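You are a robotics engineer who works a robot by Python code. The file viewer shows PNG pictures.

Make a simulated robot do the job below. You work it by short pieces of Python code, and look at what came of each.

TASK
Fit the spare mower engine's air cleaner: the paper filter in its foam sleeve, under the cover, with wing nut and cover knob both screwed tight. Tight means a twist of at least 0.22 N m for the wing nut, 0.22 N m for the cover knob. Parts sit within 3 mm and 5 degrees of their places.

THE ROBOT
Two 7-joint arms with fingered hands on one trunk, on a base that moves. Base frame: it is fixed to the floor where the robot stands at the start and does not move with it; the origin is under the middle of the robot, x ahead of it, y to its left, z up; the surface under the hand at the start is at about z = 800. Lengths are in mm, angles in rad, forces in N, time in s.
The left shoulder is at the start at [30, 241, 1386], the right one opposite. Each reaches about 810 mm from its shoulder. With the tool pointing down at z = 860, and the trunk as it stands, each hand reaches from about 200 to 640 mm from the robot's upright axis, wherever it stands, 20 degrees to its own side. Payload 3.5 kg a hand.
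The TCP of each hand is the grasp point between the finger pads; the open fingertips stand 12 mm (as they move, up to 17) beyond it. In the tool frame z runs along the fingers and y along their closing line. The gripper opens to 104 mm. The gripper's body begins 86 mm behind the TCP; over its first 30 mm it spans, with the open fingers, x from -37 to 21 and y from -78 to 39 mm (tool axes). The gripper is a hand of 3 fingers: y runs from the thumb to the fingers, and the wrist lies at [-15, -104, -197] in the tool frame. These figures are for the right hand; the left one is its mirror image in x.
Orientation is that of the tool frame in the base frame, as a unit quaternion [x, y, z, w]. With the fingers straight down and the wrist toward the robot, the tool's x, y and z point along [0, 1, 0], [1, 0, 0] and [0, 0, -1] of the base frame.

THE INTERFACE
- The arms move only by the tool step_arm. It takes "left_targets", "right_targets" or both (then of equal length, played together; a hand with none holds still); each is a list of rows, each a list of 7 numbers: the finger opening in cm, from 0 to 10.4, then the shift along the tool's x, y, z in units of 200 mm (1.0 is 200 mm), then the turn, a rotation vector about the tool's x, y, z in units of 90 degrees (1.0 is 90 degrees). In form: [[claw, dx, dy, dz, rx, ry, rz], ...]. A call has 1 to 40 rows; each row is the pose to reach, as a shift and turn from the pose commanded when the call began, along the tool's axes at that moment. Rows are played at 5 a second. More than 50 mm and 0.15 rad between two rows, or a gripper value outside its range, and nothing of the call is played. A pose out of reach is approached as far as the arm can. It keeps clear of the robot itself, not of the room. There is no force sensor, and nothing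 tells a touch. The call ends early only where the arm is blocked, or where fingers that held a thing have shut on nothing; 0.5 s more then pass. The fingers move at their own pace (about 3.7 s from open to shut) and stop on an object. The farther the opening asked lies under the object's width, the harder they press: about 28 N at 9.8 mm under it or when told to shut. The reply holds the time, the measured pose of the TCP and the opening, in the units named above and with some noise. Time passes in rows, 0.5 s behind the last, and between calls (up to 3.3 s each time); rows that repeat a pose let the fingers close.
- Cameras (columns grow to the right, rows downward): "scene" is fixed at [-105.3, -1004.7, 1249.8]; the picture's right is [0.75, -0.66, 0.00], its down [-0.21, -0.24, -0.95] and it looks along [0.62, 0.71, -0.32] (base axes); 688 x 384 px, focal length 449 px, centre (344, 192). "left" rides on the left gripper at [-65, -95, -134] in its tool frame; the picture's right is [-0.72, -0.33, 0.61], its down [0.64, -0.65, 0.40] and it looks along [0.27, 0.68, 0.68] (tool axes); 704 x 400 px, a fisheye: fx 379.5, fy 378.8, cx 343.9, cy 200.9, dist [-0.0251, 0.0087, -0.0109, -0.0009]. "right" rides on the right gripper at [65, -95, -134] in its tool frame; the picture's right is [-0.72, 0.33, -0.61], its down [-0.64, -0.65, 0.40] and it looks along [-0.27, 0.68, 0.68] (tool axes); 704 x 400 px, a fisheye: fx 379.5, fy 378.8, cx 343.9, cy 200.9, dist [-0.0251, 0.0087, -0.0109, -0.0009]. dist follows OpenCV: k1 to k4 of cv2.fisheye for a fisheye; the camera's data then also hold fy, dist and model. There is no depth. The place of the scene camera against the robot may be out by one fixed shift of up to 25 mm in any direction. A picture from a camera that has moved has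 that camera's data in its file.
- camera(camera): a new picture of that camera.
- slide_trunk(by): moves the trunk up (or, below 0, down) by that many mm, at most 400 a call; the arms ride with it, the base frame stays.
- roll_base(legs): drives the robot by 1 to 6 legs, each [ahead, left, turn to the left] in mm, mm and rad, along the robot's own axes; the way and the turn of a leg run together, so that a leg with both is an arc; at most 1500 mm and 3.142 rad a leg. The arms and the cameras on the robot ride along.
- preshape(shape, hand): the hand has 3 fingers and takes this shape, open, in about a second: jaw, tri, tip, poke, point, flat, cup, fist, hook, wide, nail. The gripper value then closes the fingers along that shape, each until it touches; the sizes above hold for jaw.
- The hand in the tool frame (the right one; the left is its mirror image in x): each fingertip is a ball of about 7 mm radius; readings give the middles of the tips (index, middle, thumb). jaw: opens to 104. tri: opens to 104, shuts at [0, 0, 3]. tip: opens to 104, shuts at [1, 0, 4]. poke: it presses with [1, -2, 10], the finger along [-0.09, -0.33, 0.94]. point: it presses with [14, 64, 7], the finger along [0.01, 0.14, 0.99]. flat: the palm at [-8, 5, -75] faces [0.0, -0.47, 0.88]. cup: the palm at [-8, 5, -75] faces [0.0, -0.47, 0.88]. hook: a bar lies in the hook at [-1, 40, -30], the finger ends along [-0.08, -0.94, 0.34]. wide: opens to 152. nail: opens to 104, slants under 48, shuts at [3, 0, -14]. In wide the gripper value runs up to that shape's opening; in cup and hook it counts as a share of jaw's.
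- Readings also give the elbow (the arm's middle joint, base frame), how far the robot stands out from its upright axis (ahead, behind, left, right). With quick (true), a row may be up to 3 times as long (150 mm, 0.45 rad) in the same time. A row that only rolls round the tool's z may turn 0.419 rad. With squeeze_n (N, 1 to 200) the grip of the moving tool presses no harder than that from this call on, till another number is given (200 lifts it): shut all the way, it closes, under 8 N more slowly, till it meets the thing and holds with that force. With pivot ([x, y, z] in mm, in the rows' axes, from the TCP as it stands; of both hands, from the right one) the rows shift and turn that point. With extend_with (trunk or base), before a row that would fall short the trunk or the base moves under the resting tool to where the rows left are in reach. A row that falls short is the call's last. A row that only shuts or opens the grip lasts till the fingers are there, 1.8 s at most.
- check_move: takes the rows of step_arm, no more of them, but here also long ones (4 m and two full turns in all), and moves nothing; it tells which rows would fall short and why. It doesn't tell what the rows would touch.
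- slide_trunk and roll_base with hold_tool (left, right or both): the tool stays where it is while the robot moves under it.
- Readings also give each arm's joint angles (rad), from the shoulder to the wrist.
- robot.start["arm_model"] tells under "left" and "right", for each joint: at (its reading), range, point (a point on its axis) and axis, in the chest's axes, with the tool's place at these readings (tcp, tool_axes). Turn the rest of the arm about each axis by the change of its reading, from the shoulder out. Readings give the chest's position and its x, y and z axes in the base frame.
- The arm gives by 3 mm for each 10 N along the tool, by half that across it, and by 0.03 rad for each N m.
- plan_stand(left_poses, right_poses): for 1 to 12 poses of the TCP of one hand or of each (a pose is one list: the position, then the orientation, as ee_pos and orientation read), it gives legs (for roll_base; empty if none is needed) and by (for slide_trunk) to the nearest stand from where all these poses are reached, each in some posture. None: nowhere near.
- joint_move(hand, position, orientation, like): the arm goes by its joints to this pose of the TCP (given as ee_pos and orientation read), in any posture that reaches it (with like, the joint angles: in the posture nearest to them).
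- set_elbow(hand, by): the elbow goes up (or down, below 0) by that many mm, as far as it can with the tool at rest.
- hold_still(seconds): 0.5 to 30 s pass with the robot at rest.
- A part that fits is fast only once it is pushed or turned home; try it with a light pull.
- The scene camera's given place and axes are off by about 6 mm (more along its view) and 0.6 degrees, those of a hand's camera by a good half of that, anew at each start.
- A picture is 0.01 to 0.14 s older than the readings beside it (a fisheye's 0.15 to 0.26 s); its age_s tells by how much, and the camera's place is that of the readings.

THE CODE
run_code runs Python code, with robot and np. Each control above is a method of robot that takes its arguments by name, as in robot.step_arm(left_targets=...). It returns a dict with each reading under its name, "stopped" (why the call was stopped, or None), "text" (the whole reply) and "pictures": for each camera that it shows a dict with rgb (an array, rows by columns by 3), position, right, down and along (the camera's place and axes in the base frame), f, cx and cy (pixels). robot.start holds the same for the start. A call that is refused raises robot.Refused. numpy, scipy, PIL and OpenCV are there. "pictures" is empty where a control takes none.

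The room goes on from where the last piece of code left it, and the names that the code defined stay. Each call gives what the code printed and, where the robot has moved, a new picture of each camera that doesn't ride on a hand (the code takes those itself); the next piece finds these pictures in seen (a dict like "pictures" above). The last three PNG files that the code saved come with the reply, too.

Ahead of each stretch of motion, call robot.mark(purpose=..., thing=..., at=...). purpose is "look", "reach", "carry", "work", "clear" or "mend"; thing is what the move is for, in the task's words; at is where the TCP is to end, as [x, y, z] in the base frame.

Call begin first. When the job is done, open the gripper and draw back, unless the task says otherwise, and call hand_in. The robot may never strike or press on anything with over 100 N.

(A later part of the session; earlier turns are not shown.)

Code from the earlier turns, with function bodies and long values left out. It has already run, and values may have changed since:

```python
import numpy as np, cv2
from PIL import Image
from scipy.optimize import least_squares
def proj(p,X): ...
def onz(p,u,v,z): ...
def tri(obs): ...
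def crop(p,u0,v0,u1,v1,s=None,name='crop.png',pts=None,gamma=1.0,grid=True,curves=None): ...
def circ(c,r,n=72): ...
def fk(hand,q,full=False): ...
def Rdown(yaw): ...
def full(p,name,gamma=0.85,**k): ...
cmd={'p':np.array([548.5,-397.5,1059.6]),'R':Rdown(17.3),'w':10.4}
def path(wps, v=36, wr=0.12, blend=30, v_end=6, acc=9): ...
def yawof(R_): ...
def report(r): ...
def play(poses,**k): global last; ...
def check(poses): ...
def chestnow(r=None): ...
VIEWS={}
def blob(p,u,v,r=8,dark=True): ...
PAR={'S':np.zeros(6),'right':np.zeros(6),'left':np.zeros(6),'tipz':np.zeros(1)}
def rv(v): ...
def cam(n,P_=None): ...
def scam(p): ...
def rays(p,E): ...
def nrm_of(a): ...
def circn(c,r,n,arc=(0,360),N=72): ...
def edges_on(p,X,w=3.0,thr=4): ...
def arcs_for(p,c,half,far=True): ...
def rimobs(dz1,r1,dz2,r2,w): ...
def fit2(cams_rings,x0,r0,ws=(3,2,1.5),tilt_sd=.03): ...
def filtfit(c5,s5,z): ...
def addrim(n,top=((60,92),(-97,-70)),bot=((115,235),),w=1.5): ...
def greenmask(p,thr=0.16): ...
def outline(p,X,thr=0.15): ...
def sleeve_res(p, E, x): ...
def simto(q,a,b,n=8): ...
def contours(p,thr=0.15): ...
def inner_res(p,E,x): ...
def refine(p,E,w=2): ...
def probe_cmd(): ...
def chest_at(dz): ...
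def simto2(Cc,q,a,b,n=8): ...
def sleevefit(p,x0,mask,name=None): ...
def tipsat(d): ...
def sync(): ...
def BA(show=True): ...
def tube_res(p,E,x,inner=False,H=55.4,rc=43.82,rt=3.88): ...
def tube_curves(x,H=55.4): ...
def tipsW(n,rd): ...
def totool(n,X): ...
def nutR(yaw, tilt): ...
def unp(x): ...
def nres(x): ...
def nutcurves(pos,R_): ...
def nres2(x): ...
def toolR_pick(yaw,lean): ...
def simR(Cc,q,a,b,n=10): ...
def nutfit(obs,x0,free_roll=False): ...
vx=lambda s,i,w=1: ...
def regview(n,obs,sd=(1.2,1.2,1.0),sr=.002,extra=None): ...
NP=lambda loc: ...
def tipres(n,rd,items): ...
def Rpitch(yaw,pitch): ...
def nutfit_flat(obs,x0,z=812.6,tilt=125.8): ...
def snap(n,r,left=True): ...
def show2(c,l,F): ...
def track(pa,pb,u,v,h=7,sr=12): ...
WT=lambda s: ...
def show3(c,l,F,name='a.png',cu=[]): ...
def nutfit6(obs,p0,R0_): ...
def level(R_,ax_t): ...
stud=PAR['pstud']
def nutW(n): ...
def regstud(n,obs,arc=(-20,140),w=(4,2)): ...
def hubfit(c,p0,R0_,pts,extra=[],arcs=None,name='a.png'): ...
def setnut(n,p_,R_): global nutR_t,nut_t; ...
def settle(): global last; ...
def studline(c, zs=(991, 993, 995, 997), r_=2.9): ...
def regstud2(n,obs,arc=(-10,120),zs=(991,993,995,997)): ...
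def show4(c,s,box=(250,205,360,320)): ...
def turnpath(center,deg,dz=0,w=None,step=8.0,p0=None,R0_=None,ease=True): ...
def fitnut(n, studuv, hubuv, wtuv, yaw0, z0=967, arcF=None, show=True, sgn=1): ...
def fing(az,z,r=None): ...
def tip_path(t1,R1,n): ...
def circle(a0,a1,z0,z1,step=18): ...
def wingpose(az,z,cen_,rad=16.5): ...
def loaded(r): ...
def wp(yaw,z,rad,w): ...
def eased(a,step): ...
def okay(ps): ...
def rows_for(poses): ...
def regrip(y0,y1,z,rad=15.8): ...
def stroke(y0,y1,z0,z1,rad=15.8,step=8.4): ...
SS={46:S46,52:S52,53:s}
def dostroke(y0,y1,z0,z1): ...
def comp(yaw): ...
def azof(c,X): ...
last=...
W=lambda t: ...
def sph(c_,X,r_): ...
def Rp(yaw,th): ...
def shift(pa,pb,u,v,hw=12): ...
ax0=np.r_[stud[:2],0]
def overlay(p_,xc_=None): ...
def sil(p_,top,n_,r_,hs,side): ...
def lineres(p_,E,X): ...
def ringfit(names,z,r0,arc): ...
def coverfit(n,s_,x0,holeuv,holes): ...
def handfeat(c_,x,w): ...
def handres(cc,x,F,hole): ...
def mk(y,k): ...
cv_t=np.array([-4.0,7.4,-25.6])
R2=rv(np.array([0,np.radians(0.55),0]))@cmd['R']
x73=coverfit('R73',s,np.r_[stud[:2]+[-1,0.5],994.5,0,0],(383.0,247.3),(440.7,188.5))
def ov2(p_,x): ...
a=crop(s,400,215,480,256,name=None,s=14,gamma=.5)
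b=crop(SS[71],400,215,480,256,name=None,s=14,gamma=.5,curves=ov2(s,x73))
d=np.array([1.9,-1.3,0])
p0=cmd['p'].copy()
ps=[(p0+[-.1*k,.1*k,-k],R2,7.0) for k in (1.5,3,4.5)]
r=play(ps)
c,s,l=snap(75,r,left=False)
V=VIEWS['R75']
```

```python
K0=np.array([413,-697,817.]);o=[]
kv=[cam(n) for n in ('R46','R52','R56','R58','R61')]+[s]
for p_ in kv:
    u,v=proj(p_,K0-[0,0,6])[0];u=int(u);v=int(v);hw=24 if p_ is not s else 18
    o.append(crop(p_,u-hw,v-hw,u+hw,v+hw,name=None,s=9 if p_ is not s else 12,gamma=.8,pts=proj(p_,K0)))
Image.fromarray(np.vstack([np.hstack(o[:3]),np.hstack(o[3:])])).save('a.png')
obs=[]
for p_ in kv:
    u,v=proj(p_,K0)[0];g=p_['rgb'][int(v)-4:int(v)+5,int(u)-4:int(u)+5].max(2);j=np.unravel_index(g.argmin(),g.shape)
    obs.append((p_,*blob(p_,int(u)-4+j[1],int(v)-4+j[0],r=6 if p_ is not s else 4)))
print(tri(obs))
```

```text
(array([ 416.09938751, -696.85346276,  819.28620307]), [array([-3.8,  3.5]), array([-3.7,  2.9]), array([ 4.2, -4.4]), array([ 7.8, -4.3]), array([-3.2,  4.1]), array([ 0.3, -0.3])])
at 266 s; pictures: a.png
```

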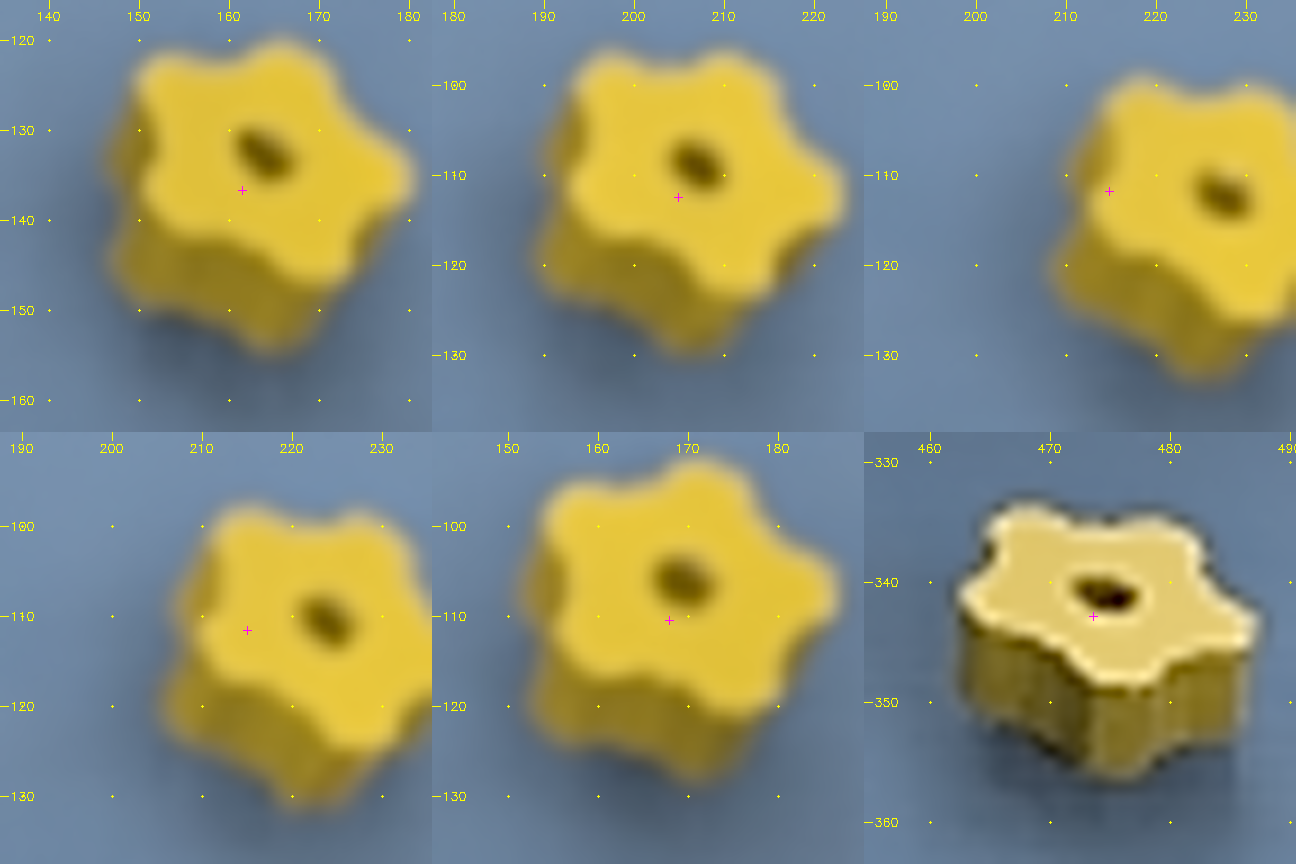

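```python
kv=[cam(n) for n in ('R46','R52','R61')]+[s]
KT,e=tri([obs[i] for i in (0,1,4,5)]);print(KT,e)
def knobring(top,phi,r0,a,R_=np.eye(3),h=0,n=100,arc=(0,360)):
    t=np.radians(np.linspace(*arc,n));r_=r0+a*np.cos(5*(t-np.radians(phi)));return top+np.c_[r_*np.cos(t),r_*np.sin(t),np.full(n,-h)]@R_.T
y=np.r_[KT[:2],4,17,2.2]
for w in (3,2,1.5):
    Es=[edges_on(p_,knobring(np.r_[y[:2],KT[2]],*y[2:]),w) for p_ in kv]
    Pts=np.vstack([[onz(p_,u,v,KT[2]) for u,v in E] for p_,E in zip(kv,Es)])
    def res(y):
        d=Pts[:,:2]-y[:2];return np.hypot(*d.T)-y[3]-y[4]*np.cos(5*(np.arctan2(d[:,1],d[:,0])-np.radians(y[2])))
    y=least_squares(res,y,loss='soft_l1',f_scale=.5).x;print(y.round(2))
KS=y.copy();o=[]
for p_ in kv:
    u,v=proj(p_,KT-[0,0,6])[0];u=int(u);v=int(v);hw=24 if p_ is not s else 18;top=np.r_[y[:2],KT[2]]
    o.append(crop(p_,u-hw,v-hw,u+hw,v+hw,name=None,s=12 if p_ is not s else 16,gamma=.8,curves=[proj(p_,knobring(top,*y[2:],h=h_)) for h_ in (0,14)]))
Image.fromarray(np.vstack([np.hstack(o[:2]),np.hstack(o[2:])])).save('a.png')
print('table edge',[onz(s,u,v,800).round() for u,v in [(283,250),(320,335),(340,380)]])
```

```text
[ 411.82134634 -698.0513994   821.63854961] [array([-0.6, -0.1]), array([-0. , -0.3]), array([-0. ,  0.1]), array([-0.5, -0.1])]
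[ 411.47 -697.94    4.28   15.68    2.13]
[ 411.47 -697.94    4.26   15.67    2.14]
[ 411.47 -697.94    4.26   15.67    2.14]
table edge [array([ 382., -228.,  800.]), array([ 263., -517.,  800.]), array([ 224., -613.,  800.])]
at 266 s; pictures: a.png
```

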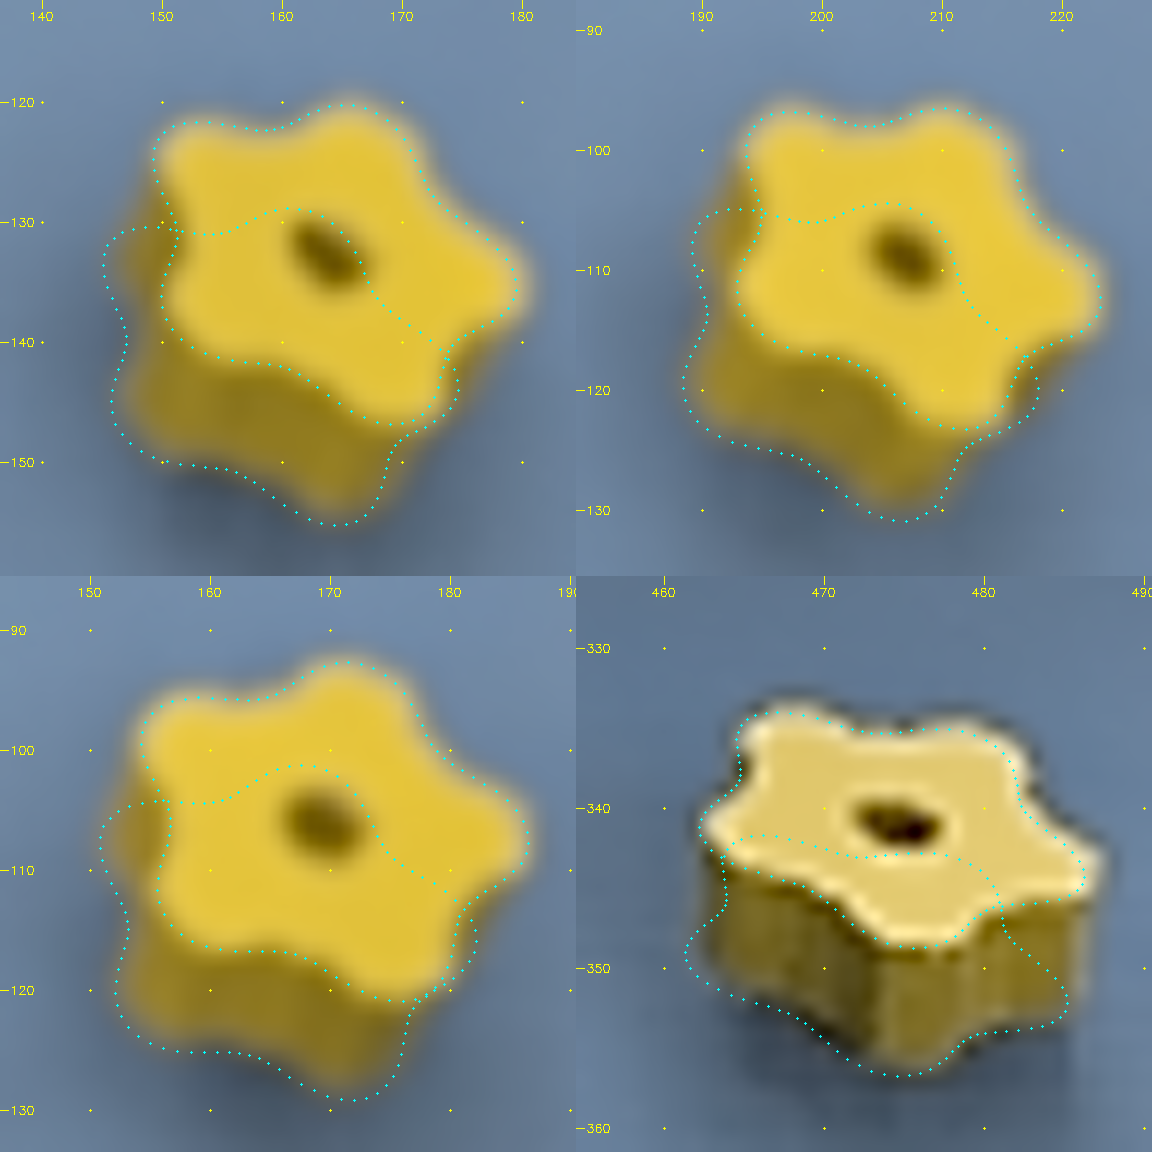

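```python
KT=np.array([411.5,-698,821.3]);yk=8.0;Rk=Rdown(yk)
gk=np.r_[KT[:2],817.5]-Rk@[-1.25,0.5,0]
p0=cmd['p'].copy()
psA=[(p0+[0,0,2.5],R2,12.4),(p0+[0,0,2.5],R2,12.4)]
sv=dict(cmd);cmd.update(p=p0+[0,0,2.5],w=12.4)
psA+=path([(p0+[0,0,88],R2,12.4),(np.r_[gk[:2]+[10,15],1040],Rk,12.4),(gk+[0,0,60],Rk,5.0)],v=32,blend=25,v_end=5,acc=7);cmd.update(sv)
print(len(psA));check(psA)
Ts=np.r_[stud[:2],1035]
more=[(gk,Rk,3),(gk+[0,0,100],Rk,3),(np.r_[gk[:2]+[20,30],1030],Rdown(35),3),(Ts+[0,0,10],Rdown(60),3),(Ts-[0,0,20],Rdown(60),3)]+[(Ts-[0,0,22],Rdown(60-a),3) for a in range(20,221,20)]
check(psA[::2]+[psA[-1]]+more)
def elbow_of(q):
    C,c_=chestnow();p,R_,pts,axs=fk('right',q,True);return C@pts[3]+c_
q=np.array(last['right_joint angles']);Cc=chestnow();a=(cmd['p'],cmd['R'])
for b in psA[3::4]+[psA[-1]]+more:
    q,e=simR(Cc,q,a,b,4);a=b;print(b[0].round(),round(yawof(b[1])),q.round(2),e,elbow_of(q).round())
```

```text
19
every row is in reach
right fingertips at the last pose, as now bent (base frame): [[469.0, -683.0, 877.0], [468.0, -700.0, 874.0], [353.0, -704.0, 876.0]]
right hand would fall short: row 23, 24, 25, 26, 27 (row 23: joint 6 at its end (1 is at the shoulder); short by 0.0 mm and 0.209 rad; another posture of the arm reaches the last pose; with extend_with the robot looks for a place from which the rows are in reach)
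right fingertips at the last pose, as now bent (base frame): [[467.0, -562.0, 1012.0], [464.0, -545.0, 1009.0], [576.0, -517.0, 1011.0]]
[ 521. -531.  985.] 0 [ 0.05  0.82  1.05  2.12  0.99 -1.64  0.06] 0.0 [ 198. -538.  928.]
[ 493. -574. 1045.] 2 [ 0.01  1.03  1.25  1.95  1.18 -1.79 -0.01] 0.0 [ 206. -572.  984.]
[ 425. -675. 1036.] 8 [-0.2   1.12  1.56  1.56  1.23 -1.97 -0.43] 0.0 [ 186. -589. 1017.]
[ 414. -693.  922.] 8 [-0.3   0.87  1.46  1.58  1.23 -1.73 -0.59] 0.0 [ 138. -568.  964.]
[ 411. -697.  878.] 8 [-0.34  0.8   1.4   1.55  1.23 -1.61 -0.65] 0.0 [ 122. -560.  950.]
[ 411. -697.  818.] 8 [-0.32  0.72  1.3   1.5   1.21 -1.48 -0.74] 0.0 [ 113. -546.  932.]
[ 411. -697.  918.] 8 [-0.41  0.87  1.47  1.56  1.3  -1.65 -0.59] 0.0 [ 123. -573.  974.]
[ 431. -667. 1030.] 35 [-0.5   1.22  1.62  1.31  1.57 -1.93 -0.84] 0.0 [ 180. -601. 1057.]
[ 522. -535. 1045.] 60 [-0.53  1.49  1.28  1.35  1.94 -1.72 -0.9 ] 0.0 [ 239. -593. 1111.]
[ 522. -535. 1015.] 60 [-0.54  1.44  1.22  1.39  1.94 -1.66 -0.93] 0.0 [ 230. -596. 1099.]
[ 522. -535. 1013.] 40 [-0.52  1.33  1.27  1.59  1.74 -1.56 -0.54] 0.0 [ 207. -599. 1075.]
[ 522. -535. 1013.] 20 [-0.52  1.26  1.31  1.77  1.53 -1.51 -0.14] 0.0 [ 193. -600. 1061.]
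[ 522. -535. 1013.] 0 [-0.54  1.24  1.32  1.92  1.31 -1.54  0.28] 0.0 [ 188. -600. 1058.]
[ 522. -535. 1013.] -20 [-0.56  1.28  1.29  2.02  1.12 -1.64  0.69] 0.0 [ 195. -600. 1066.]
[ 522. -535. 1013.] -40 [-0.58  1.36  1.25  2.05  1.01 -1.79  1.09] 0.0 [ 213. -599. 1084.]
[ 522. -535. 1013.] -60 [-0.6   1.48  1.19  2.01  0.98 -1.96  1.46] 0.0 [ 238. -593. 1107.]
[ 522. -535. 1013.] -80 [-1.13  1.53  1.64  1.94  1.03 -1.99  1.78] 22.1 [ 247. -590. 1121.]
[ 522. -535. 1013.] -100 [-1.13  1.55  1.59  1.85  1.09 -1.99  2.07] 53.5 [ 253. -588. 1121.]
[ 522. -535. 1013.] -120 [-0.2   2.04  0.31  1.58  1.63 -1.96  2.49] 67.7 [ 300. -534. 1238.]
[ 522. -535. 1013.] -140 [-0.3   2.18  0.21  1.38  1.9  -1.93  2.69] 0.0 [ 321. -505. 1257.]
[ 522. -535. 1013.] -160 [-0.4   2.28  0.11  1.18  2.17 -1.93  2.85] 0.0 [ 340. -483. 1261.]
at 266 s; pictures: scene
```

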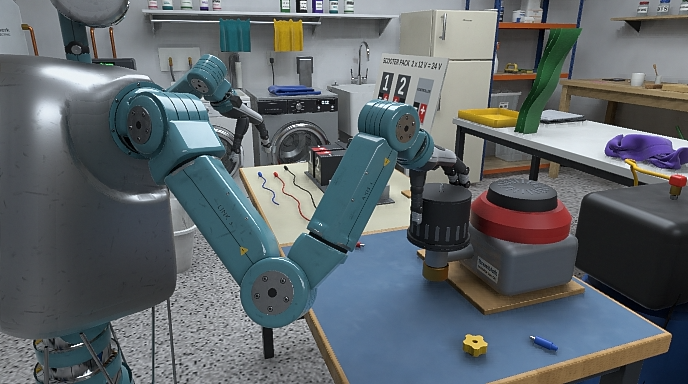

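```python
psA=[(p0+[0,0,2.5],R2,12.4),(p0+[0,0,2.5],R2,12.4)]
sv=dict(cmd);cmd.update(p=p0+[0,0,2.5],w=12.4)
psA+=path([(p0+[0,0,88],R2,12.4),(np.r_[gk[:2]+[14,22],1020],Rk,5.0),(gk+[0,0,45],Rk,5.0)],v=28,blend=25,v_end=5,acc=6);cmd.update(sv)
if okay(psA):
    robot.mark(purpose="reach",thing="cover knob",at=[float(v) for v in gk])
    r=play(psA,squeeze_n=200);r=settle()
    c,s,l=snap(76,r,left=False);SS[76]=s
    full(c,'b.png');u,v=proj(c,KT)[0]
    _=crop(c,u-55,v-50,u+55,v+50,name='a.png',s=9,gamma=.8,curves=[proj(c,knobring(KT,*KS[2:],h=h_)) for h_ in (0,13.5)],pts=[(u,v)])
    _=crop(s,400,165,485,260,name='c.png',s=9,gamma=.5)
    print('cover shift',[shift(SS[75],SS[76],*k).tolist() for k in [(437,231,9),(453,231,9)]])
```

```text
t 270.8 stopped None cmd [ 410.8 -696.8  862.5] 8.0 pos-cmd [-0.6  1.4  1.5] fk-cmd [-1.2 -0.6  0.3]
  rot err mrad [ 1.3  1.5 -2.4] fk [ 1.1  0.2 -2.6] width 49.7 [[5.7, 32.2, 3.3], [-11.4, 32.8, 4.5], [0.1, -33.7, 3.5]]
  q [-0.419, 0.794, 1.367, 1.545, 1.29, -1.513, -0.649] elbow [108.0, -561.5, 957.7] chest [49.9, -83.0, 1119.0]
  NOTE ["right joints allow a turn about the tool's z of: [3.491, -1.396]"]
t 271.3 stopped None cmd [ 410.8 -696.8  862.5] 8.0 pos-cmd [-0.3  1.6  1.5] fk-cmd [-1.  -0.4  0.5]
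  rot err mrad [ 0.   0.  -2.4] fk [ 0.5 -0.2 -1.9] width 49.7 [[5.7, 32.2, 3.3], [-11.4, 32.8, 4.5], [0.1, -33.7, 3.5]]
  q [-0.419, 0.794, 1.367, 1.546, 1.29, -1.513, -0.649] elbow [108.0, -561.5, 957.7] chest [49.9, -83.0, 1119.0]
cover shift [[0.51, -0.31], [-1.22, -0.14]]
at 271 s; pictures: scene, b.png, a.png, c.png
```

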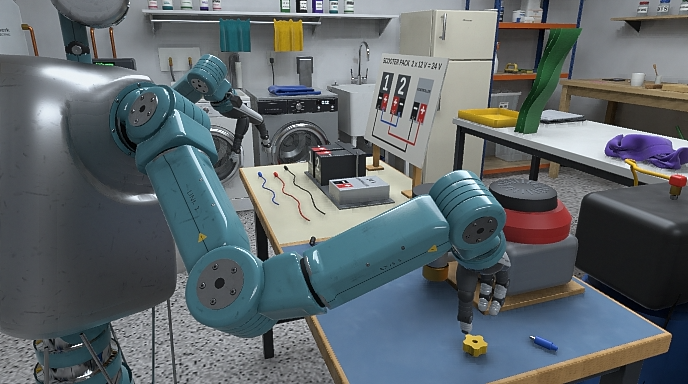

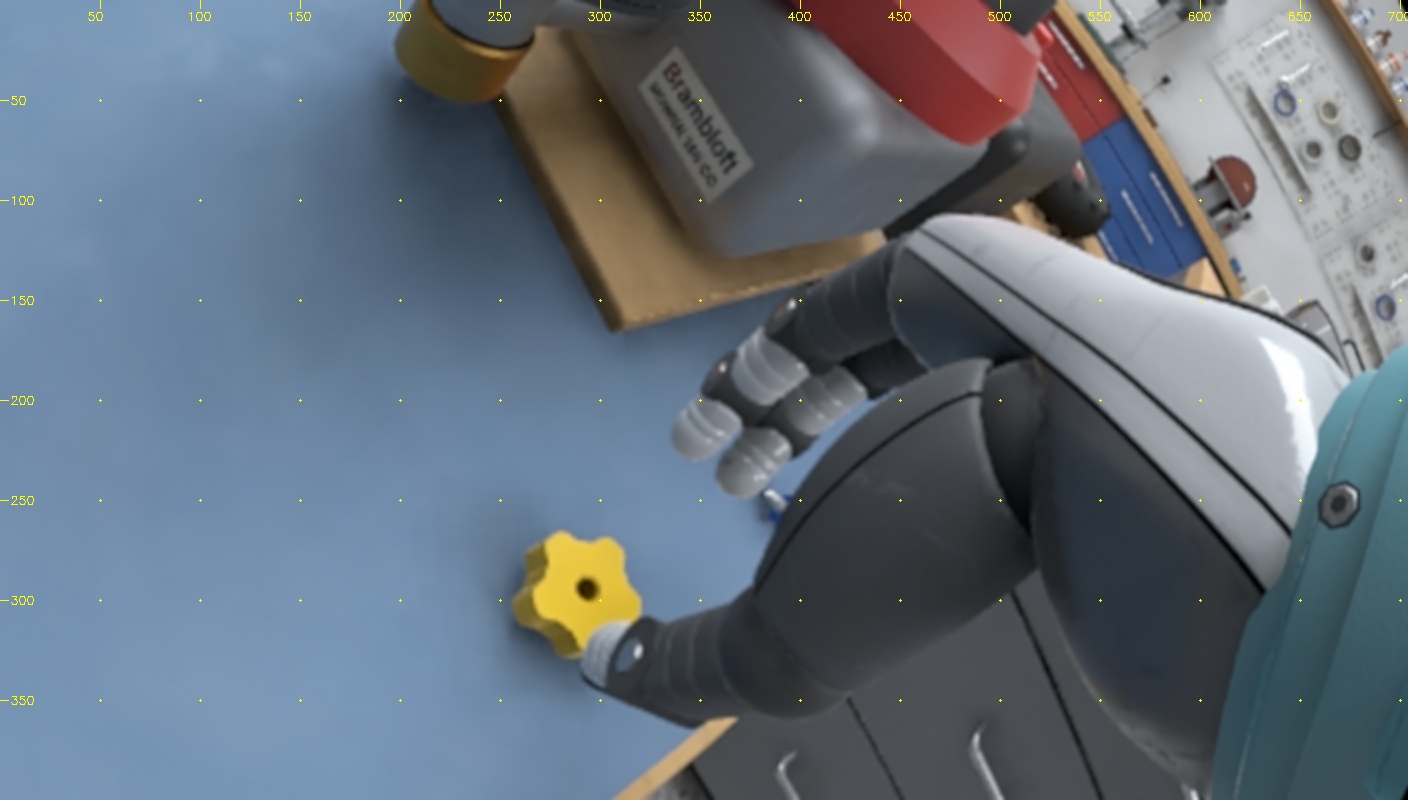

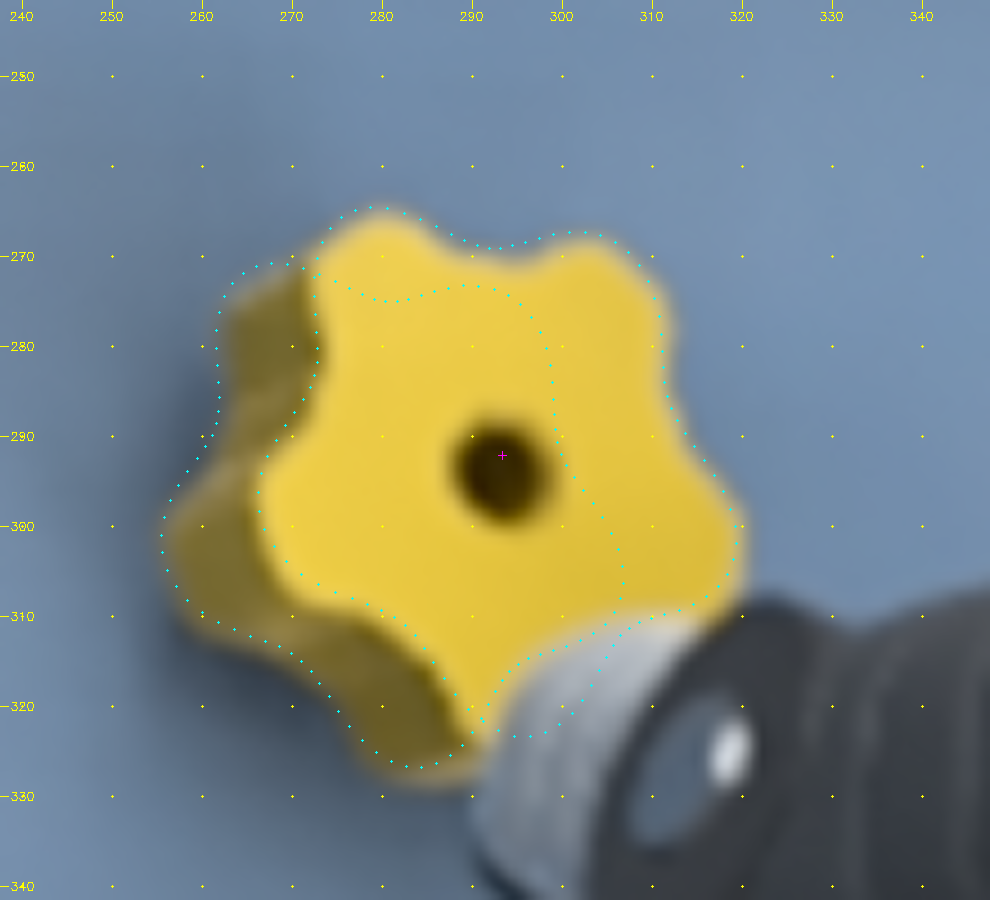

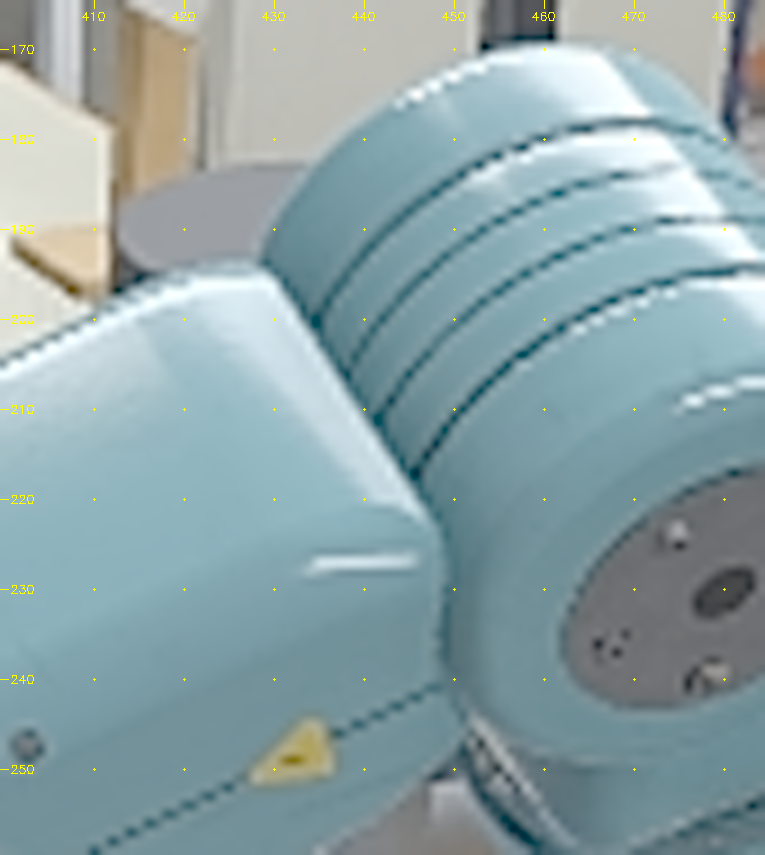

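```python
def knobfit(c_,top0,phi0,hole,arc,barc=None,fixz=True,tilt=False,R0_=np.eye(3),name=None,zsd=1.0):
    x=np.r_[top0,phi0,0,0];Rof=lambda x:rv(np.array([-x[5],x[4],0]))@R0_
    for w in (None,3,2,1.5):
        Es=[]
        if w:
            Es=[(0,edges_on(c_,knobring(x[:3],x[3],*KS[3:],Rof(x),0,int((arc[1]-arc[0])/4),arc),w))]
            if barc: Es.append((KH,edges_on(c_,knobring(x[:3],x[3],*KS[3:],Rof(x),KH,int((barc[1]-barc[0])/4),barc),w)))
        def res(x):
            r=[(x[:3]-top0)/[5,5,zsd],x[4:]/(.15 if tilt else .001),[(x[3]-phi0)/20]]
            if hole is not None: r.append((proj(c_,x[:3])[0]-hole)/.6)
            for h_,E in Es:
                if len(E): r.append(lineres(c_,E,knobring(x[:3],x[3],*KS[3:],Rof(x),h_,240))*np.sqrt(15/max(len(E),15))/.4)
            return np.concatenate(r)
        so=least_squares(res,x,loss='soft_l1',x_scale=[1,1,1,2,.03,.03]);x=so.x
    print('knob top',x[:3].round(2),'lobe',x[3].round(1),'tilt',np.degrees(x[4:]).round(1),'cost',round(so.cost,1))
    if name:
        u,v=proj(c_,x[:3])[0];crop(c_,u-60,v-50,u+50,v+50,name=name,s=9,gamma=.8,curves=[proj(c_,knobring(x[:3],x[3],*KS[3:],Rof(x),h_)) for h_ in (0,KH)],pts=[(u,v)])
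    return x
KH=13.5
k76=knobfit(c,KT,4.3,blob(c,293.3,293.8,r=10),(-80,215),(90,210),zsd=.3)
V=VIEWS['R76'];print('in tool',totool('R76',k76[:3]).round(1),'off',V['tp']-cmd['p'])
yk=k76[3]+3.7;Rk=Rdown(yk)
gk=np.r_[k76[:2]-0.5*(V['tp']-cmd['p'])[:2],817.3]-Rk@[-1.25,0.5,0];print(gk,yk)
r=play(path([(gk,Rk,4.4)],v=14,v_end=3.5,acc=4))
c,s,l=snap(77,r,left=False)
k77=knobfit(c,KT,k76[3],blob(c,*proj(c,KT)[0],r=12),(-80,170),(90,170),zsd=1.5,tilt=True,name='a.png');print('in tool',totool('R77',k77[:3]).round(1))
_=crop(s,440,305,510,370,name='b.png',s=12,gamma=.8)
```

```text
knob top [ 410.73 -698.79  821.58] lobe 3.8 tilt [-0.  0.] cost 16.0
in tool [-2.9 -0.2 42.4] off [-0.28249811  0.92331707  1.46558788]
[ 410.21305612 -698.07526096  817.3       ] 7.460044425998383
t 272.8 stopped None cmd [ 410.2 -698.1  817.3] 7.5 pos-cmd [ 0.6 -0.4  0.4] fk-cmd [-0.8 -2.3 -0.2]
  rot err mrad [ 2.8  0.2 -1.4] fk [ 2.1  0.1 -1.9] width 44.2 [[5.8, 29.3, 4.8], [-10.9, 29.7, 4.5], [-0.6, -30.4, 3.4]]
  q [-0.384, 0.74, 1.285, 1.492, 1.26, -1.424, -0.719] elbow [104.5, -553.8, 941.0] chest [49.9, -83.1, 1119.0]
  NOTE ["right joints allow a turn about the tool's z of: [3.84, -1.222]"]
knob top [ 411.28 -699.41  818.43] lobe 3.8 tilt [-1.1  0.8] cost 16.6
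in tool [-0.1  0.2 -0.6]
at 273 s; pictures: scene, a.png, b.png
```

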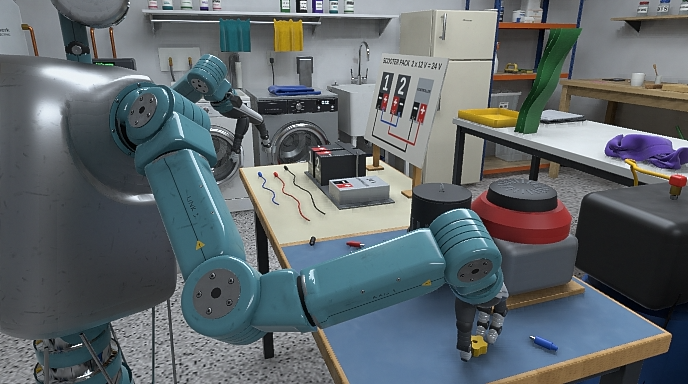

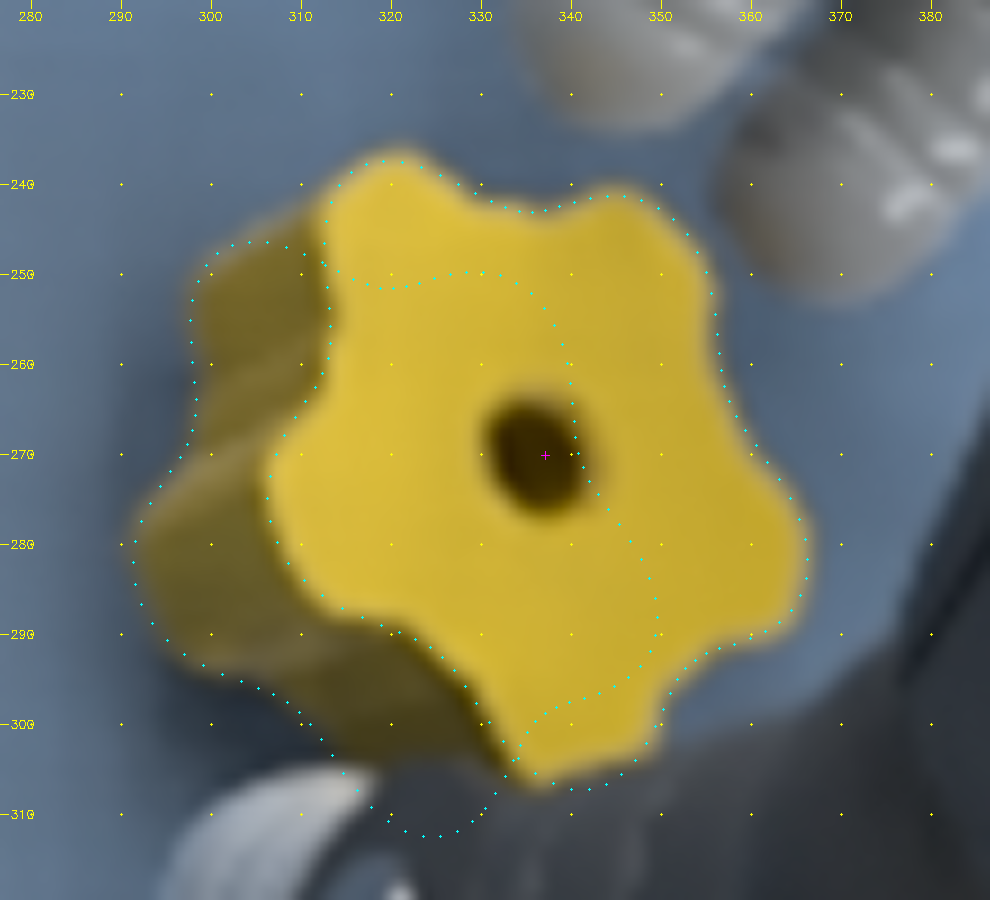

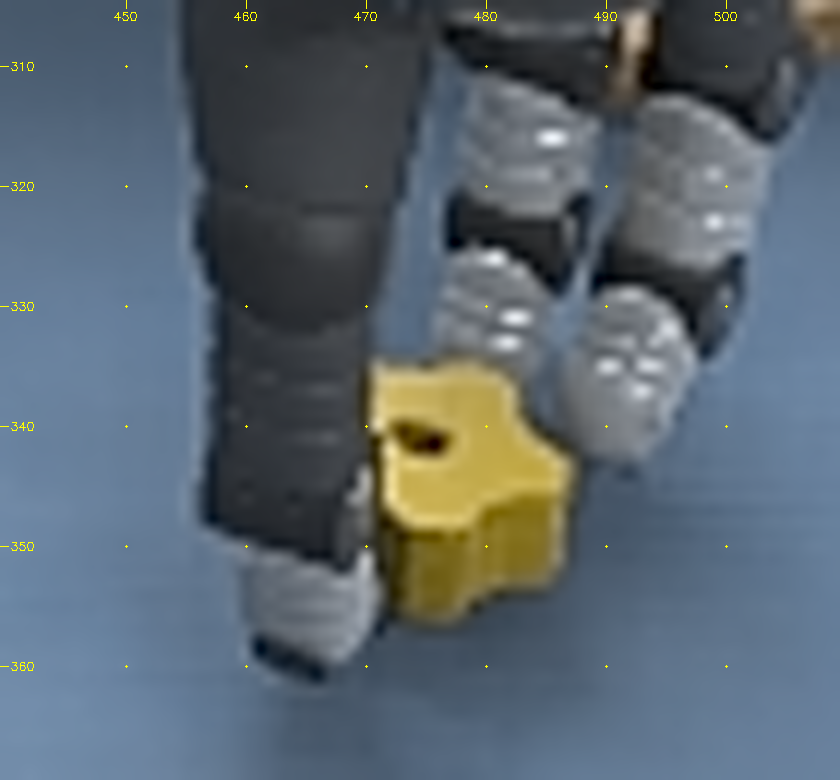

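```python
c,s,l=snap(78,last,left=False)
h78=blob(c,336.5,270.5,r=12);print(h78, shift(cam('R77'),c,336,270,14))
k78=knobfit(c,KT,k76[3],h78,(-80,170),(90,170),zsd=3,tilt=False);print('in tool',totool('R78',k78[:3]).round(1))
h76=proj(cam('R76'),k76[:3])[0];h78=proj(c,k78[:3])[0];hs=obs[5][1:]
print(tri([(cam('R76'),*h76),(c,*h78)]));print(tri([(cam('R76'),*h76),(s,*hs)]));print(tri([(c,*h78),(s,*hs)]))
tw=tipsW('R78',last);print(tw)
_=crop(s,440,305,510,370,name='b.png',s=12,gamma=.8,curves=[proj(s,sph(s,t,7)) for t in tw])
_=crop(c,280,200,400,345,name='a.png',s=7,gamma=.8,curves=[proj(c,sph(c,t,7)) for t in tw])
```

```text
(np.float64(336.36340958516985), np.float64(270.15943107679067)) [0. 0.]
knob top [ 410.87 -699.27  819.07] lobe 3.9 tilt [-0.  0.] cost 18.4
in tool [ 0.1 -0.2 -1.3]
(array([ 416.08765548, -701.70015131,  812.48085925]), [array([0.1, 0.2]), array([-0.1, -0.3])])
(array([ 410.99329768, -698.95813549,  822.05948723]), [array([ 0.9, -0.3]), array([-0.3,  0.2])])
(array([ 410.36983978, -698.92148438,  821.6404325 ]), [array([ 2.4, -1.3]), array([-0.6,  0.6])])
[[ 439.41513229 -689.82717451  812.99878663]
 [ 441.94154648 -706.34045021  813.26138316]
 [ 381.01893538 -703.79114198  814.37784387]]
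at 273 s; pictures: b.png, a.png
```

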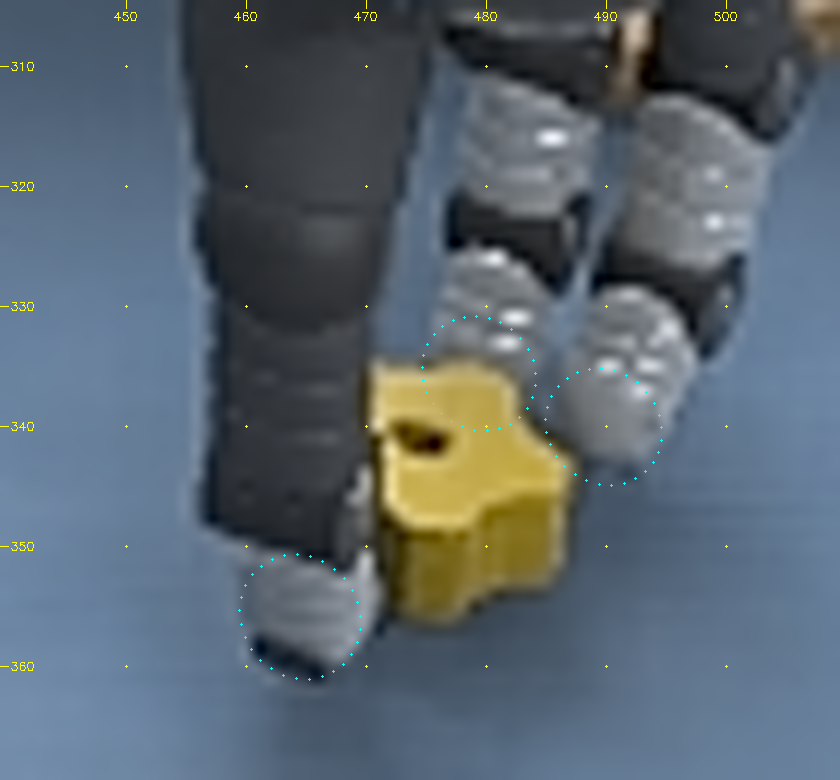

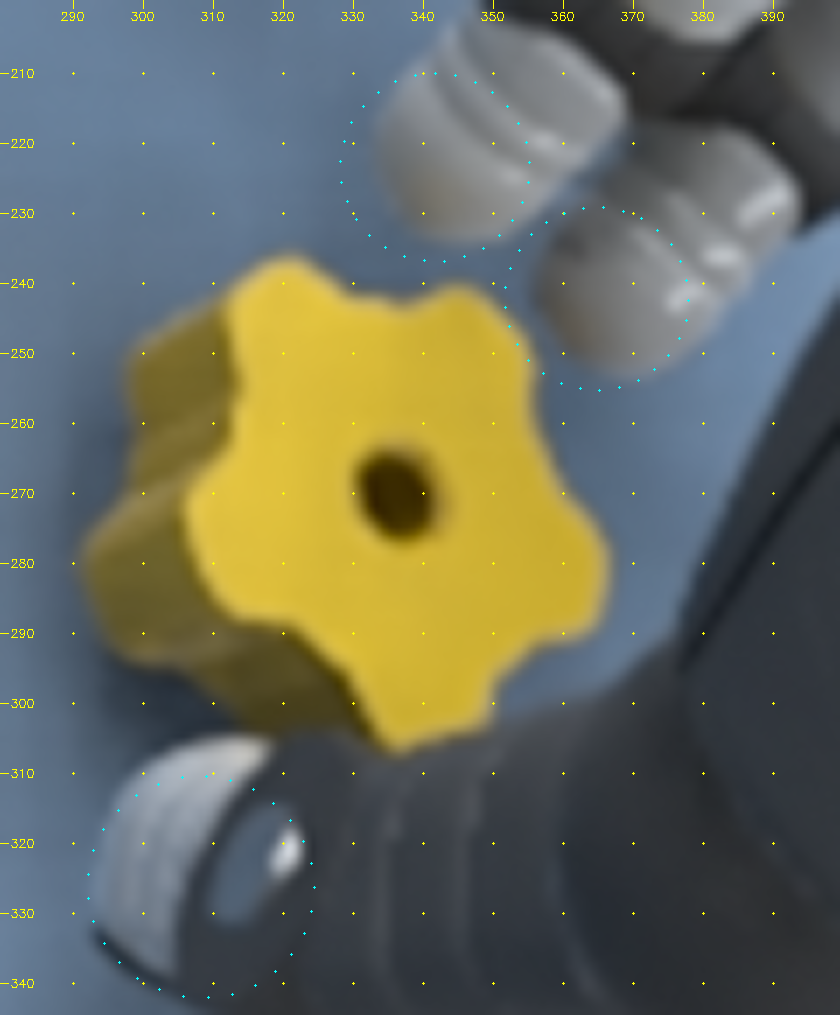

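```python
g3=gk+Rk@[1.4,-1.4,1.6]
r=play([(g3,Rk,3.6),(g3,Rk,3.6),(g3,Rk,0.0),(g3,Rk,0.0)],squeeze_n=14)
c,s,l=snap(79,r,left=False)
h79=blob(c,338,270,r=12);print(h79)
k79=knobfit(c,k78[:3],k76[3],h79,(-80,150),(90,150),zsd=1.5,tilt=True,name='a.png');print('in tool',totool('R79',k79[:3]).round(1))
_=crop(s,440,305,510,370,name='b.png',s=12,gamma=.8)
```

```text
t 274.9 stopped None cmd [ 408.6 -696.9  815.7] 7.5 pos-cmd [-0.1 -1.3 -0.1] fk-cmd [-1.2 -1.8 -0.4]
  rot err mrad [ 2.8  0.2 -1.4] fk [ 1.4  0.7 -3. ] width 28.9 [[6.3, 20.3, 2.8], [-10.6, 18.9, 3.9], [-0.2, -22.5, 3.0]]
  q [-0.387, 0.73, 1.285, 1.503, 1.258, -1.422, -0.717] elbow [102.6, -548.9, 939.3] chest [49.9, -83.0, 1119.0]
  NOTE ["right joints allow a turn about the tool's z of: [4.014, -1.222]"]
(np.float64(346.3735030044377), np.float64(268.177266003471))
knob top [ 410.84 -700.33  820.39] lobe 2.8 tilt [-0.6  1. ] cost 15.1
in tool [-2.3  2.1 -4.4]
at 275 s; pictures: scene, a.png, b.png
```

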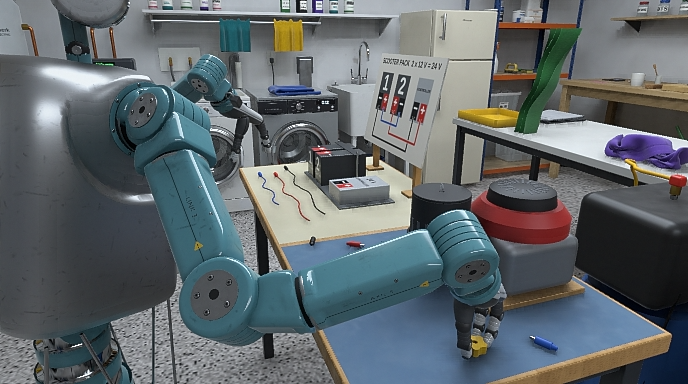

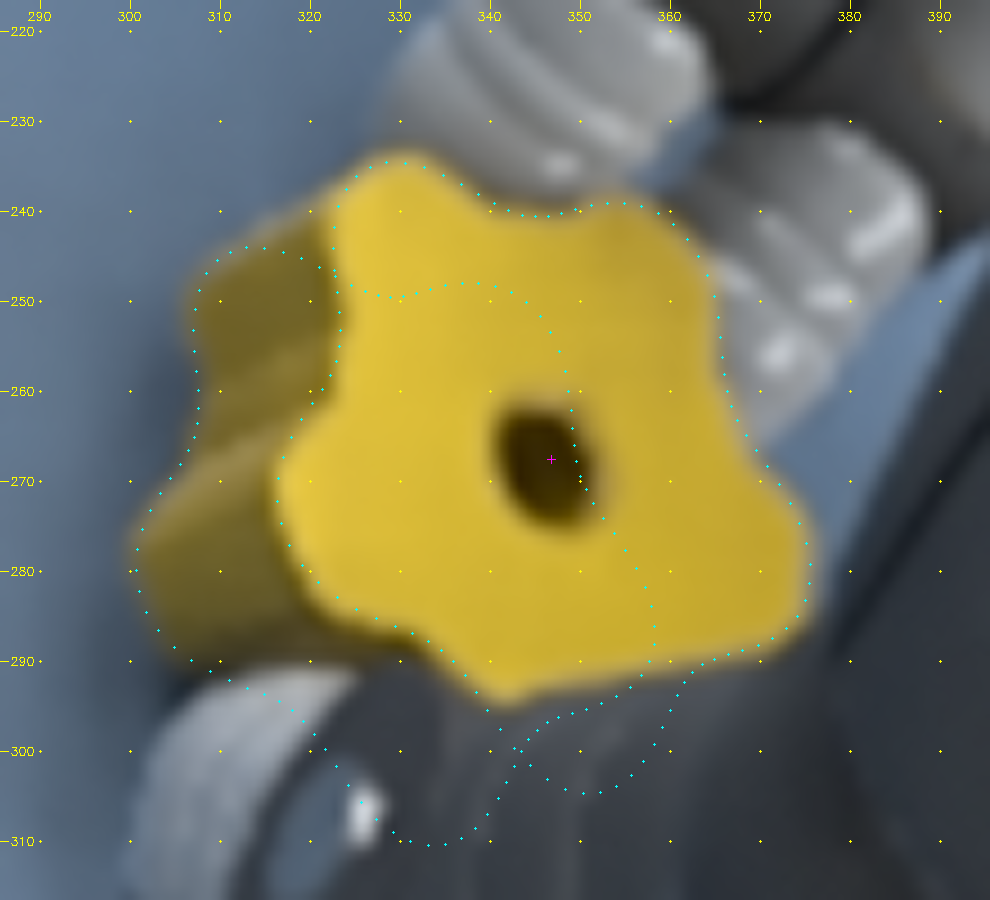

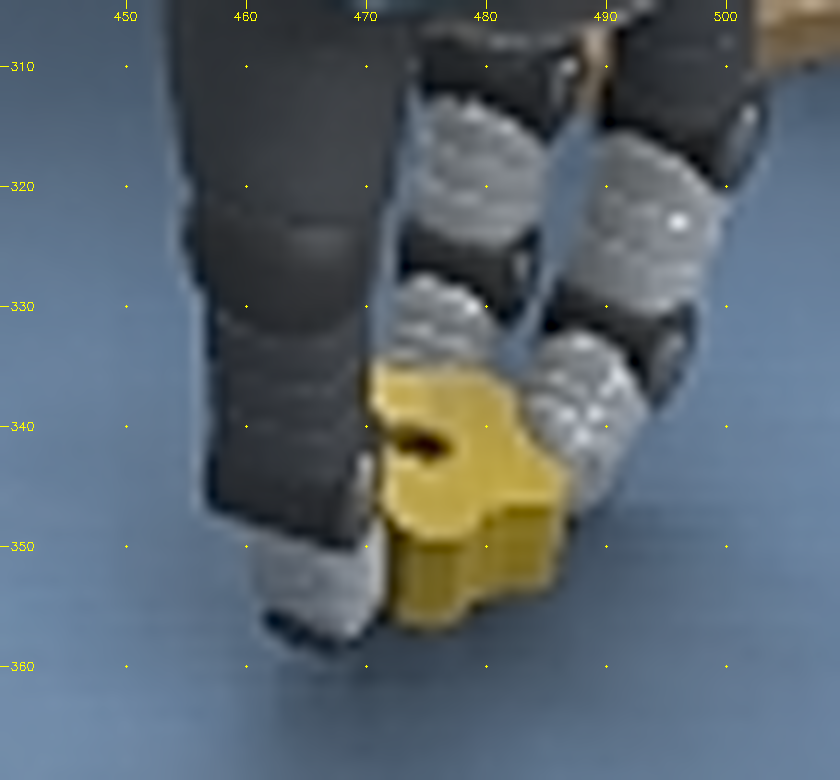

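```python
robot.mark(purpose="carry",thing="cover knob",at=[float(stud[0]),float(stud[1]),1010.0])
r=robot.slide_trunk(by=60);last=r;sync();report(r)
c,s,l=snap(80,r,left=False)
print([shift(cam('R79'),c,*k).tolist() for k in [(346,268,12),(320,274,10)]])
k80=knobfit(c,VIEWS['R80']['tp']+VIEWS['R80']['R']@totool('R79',k79[:3]),k79[3],blob(c,346,268,r=12),(-80,150),(90,150),zsd=1.5,tilt=True,name='a.png');print('in tool',totool('R80',k80[:3]).round(1))
def test(y0,zt=1010):
    Ts=np.r_[stud[:2],1045]
    ps=path([(np.r_[cmd['p'][:2]+[15,20],1030],Rdown(8+(y0-8)*.45),0),(Ts+[0,0,12],Rdown(y0),0),(Ts-[0,0,12],Rdown(y0),0)],v=30,blend=30,v_end=4,acc=6)
    more=[(np.r_[stud[:2],zt],Rdown(y),0) for y in np.linspace(y0,-165,40-len(ps))]
    print(y0,len(ps));check(ps+more);return ps
for y0 in (60,72,84): test(y0)
```

```text
sync dp [-0.47 -0.2  60.2 ] drot mrad [ 0.2  0.  -0.3]
t 276.3 stopped None cmd [ 408.2 -697.1  875.9] 7.4 pos-cmd [-0.2  1.6 -0.2] fk-cmd [ 0.1  1.7 -0.4]
  rot err mrad [ 2.8 -2.6 -1.1] fk [ 2.6 -0.4 -0.1] width 28.8 [[6.3, 20.3, 2.8], [-10.6, 18.9, 3.9], [-0.2, -22.5, 3.0]]
  q [-0.372, 0.744, 1.237, 1.494, 1.21, -1.428, -0.698] elbow [99.0, -556.6, 993.9] chest [31.5, -87.2, 1180.9]
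[[0.62, 0.2], [0.92, -0.47]]
knob top [ 410.78 -699.02  879.9 ] lobe 2.3 tilt [-0.8 -0.3] cost 10.9
in tool [-2.9  2.4 -4.2]
60 16
every row is in reach
right fingertips at the last pose, as now bent (base frame): [[504.0, -546.0, 1007.0], [501.0, -530.0, 1006.0], [543.0, -530.0, 1007.0]]
72 16
every row is in reach
right fingertips at the last pose, as now bent (base frame): [[504.0, -546.0, 1007.0], [501.0, -530.0, 1006.0], [543.0, -530.0, 1007.0]]
84 16
every row is in reach
right fingertips at the last pose, as now bent (base frame): [[504.0, -546.0, 1007.0], [501.0, -530.0, 1006.0], [543.0, -530.0, 1007.0]]
at 276 s; pictures: scene, a.png
```

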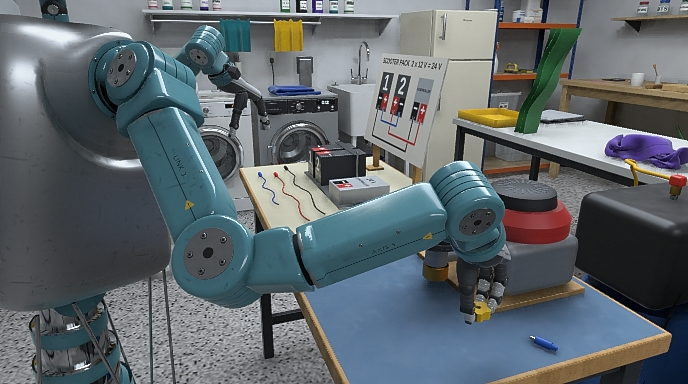

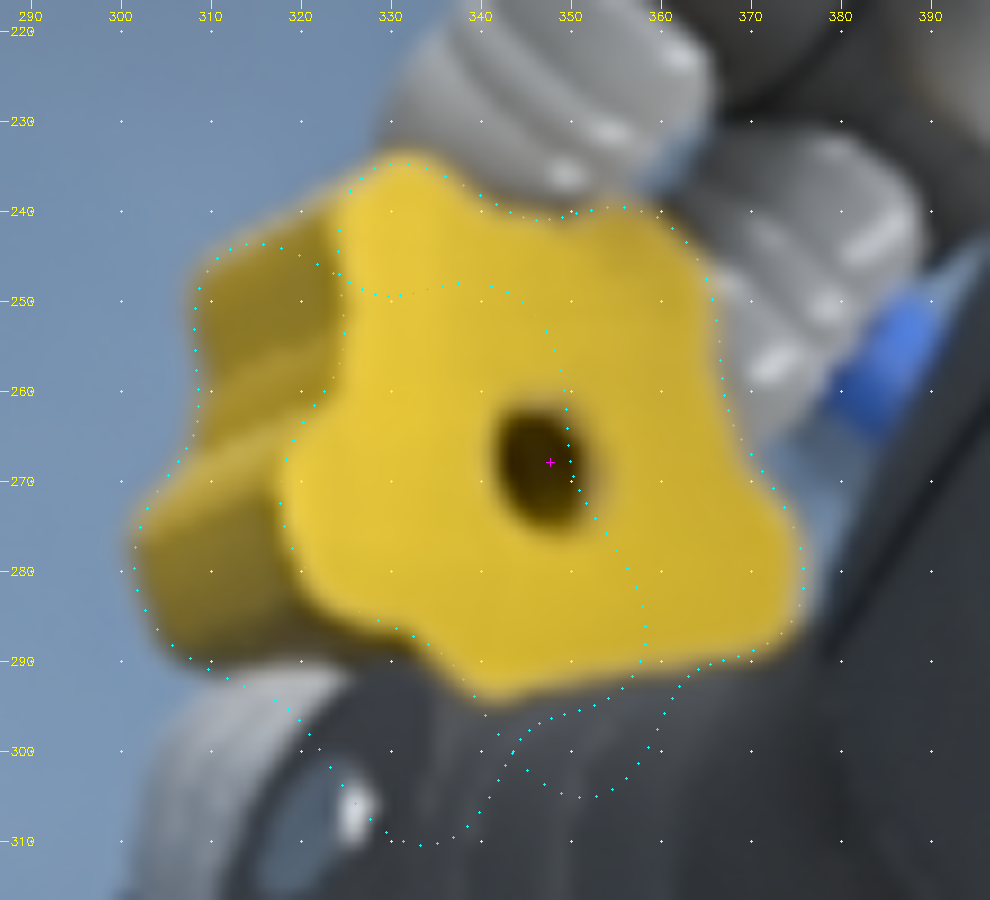

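```python
kn_t=np.array([-2.7,2.2,-4.4]);y0=80;Rk=Rdown(y0)
Ts=np.r_[(stud-Rk@kn_t)[:2]-[1.0,-0.3],1038]
ps=path([(np.r_[cmd['p'][:2]+[15,20],1035],Rdown(8+(y0-8)*.45),0),(Ts+[0,0,20],Rk,0),(Ts,Rk,0)],v=26,blend=30,v_end=4,acc=5)
if okay(ps):
    r=play(ps);r=settle()
    c,s,l=snap(81,r,left=False);SS[81]=s
    print([shift(cam('R80'),c,*k).tolist() for k in [(346,268,12),(320,274,10)]])
    V=VIEWS['R81'];kt=V['tp']+V['R']@kn_t
    _=crop(c,200,200,400,370,name='a.png',s=6,gamma=.7,curves=[proj(c,k) for k in (circ(stud,2.9,16),circ(ax0+[0,0,988.3],51.7,90))])
    _=crop(s,415,145,475,205,name='b.png',s=15,gamma=.7,curves=[proj(s,k) for k in (circ(stud,2.9,16),knobring(kt,y0-5,*KS[3:],n=50),knobring(kt,y0-5,*KS[3:],h=KH,n=50),circ(kt-[0,0,20],3,12))])
```

```text
t 280.2 stopped None cmd [ 518.  -536.8 1038. ] 80.0 pos-cmd [ 0.7 -0.2 -0.6] fk-cmd [2.3 0.7 0.9]
  rot err mrad [ 0.   0.  -1.7] fk [-0.2  1.  -1.3] width 27.2 [[6.0, 19.9, 3.7], [-10.6, 18.9, 3.9], [-0.2, -22.5, 3.0]]
  q [-0.534, 1.613, 0.846, 1.154, 2.18, -1.649, -1.405] elbow [243.7, -589.4, 1189.5] chest [32.1, -88.1, 1181.0]
  NOTE ["right joints allow a turn about the tool's z of: [4.712, -1.396]"]
t 280.7 stopped None cmd [ 518.  -536.8 1038. ] 80.0 pos-cmd [ 0.7 -0.3 -0.4] fk-cmd [1.6 0.2 0.8]
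  rot err mrad [ 0.2  2.  -3.7] fk [ 0.   2.5 -3.3] width 27.2 [[6.0, 19.9, 3.7], [-10.6, 18.9, 3.9], [-0.2, -22.5, 3.0]]
  q [-0.532, 1.611, 0.846, 1.154, 2.178, -1.651, -1.403] elbow [243.7, -589.4, 1189.5] chest [32.0, -88.0, 1181.0]
[[0.02, 0.01], [0.58, 1.73]]
at 281 s; pictures: scene, a.png, b.png
```

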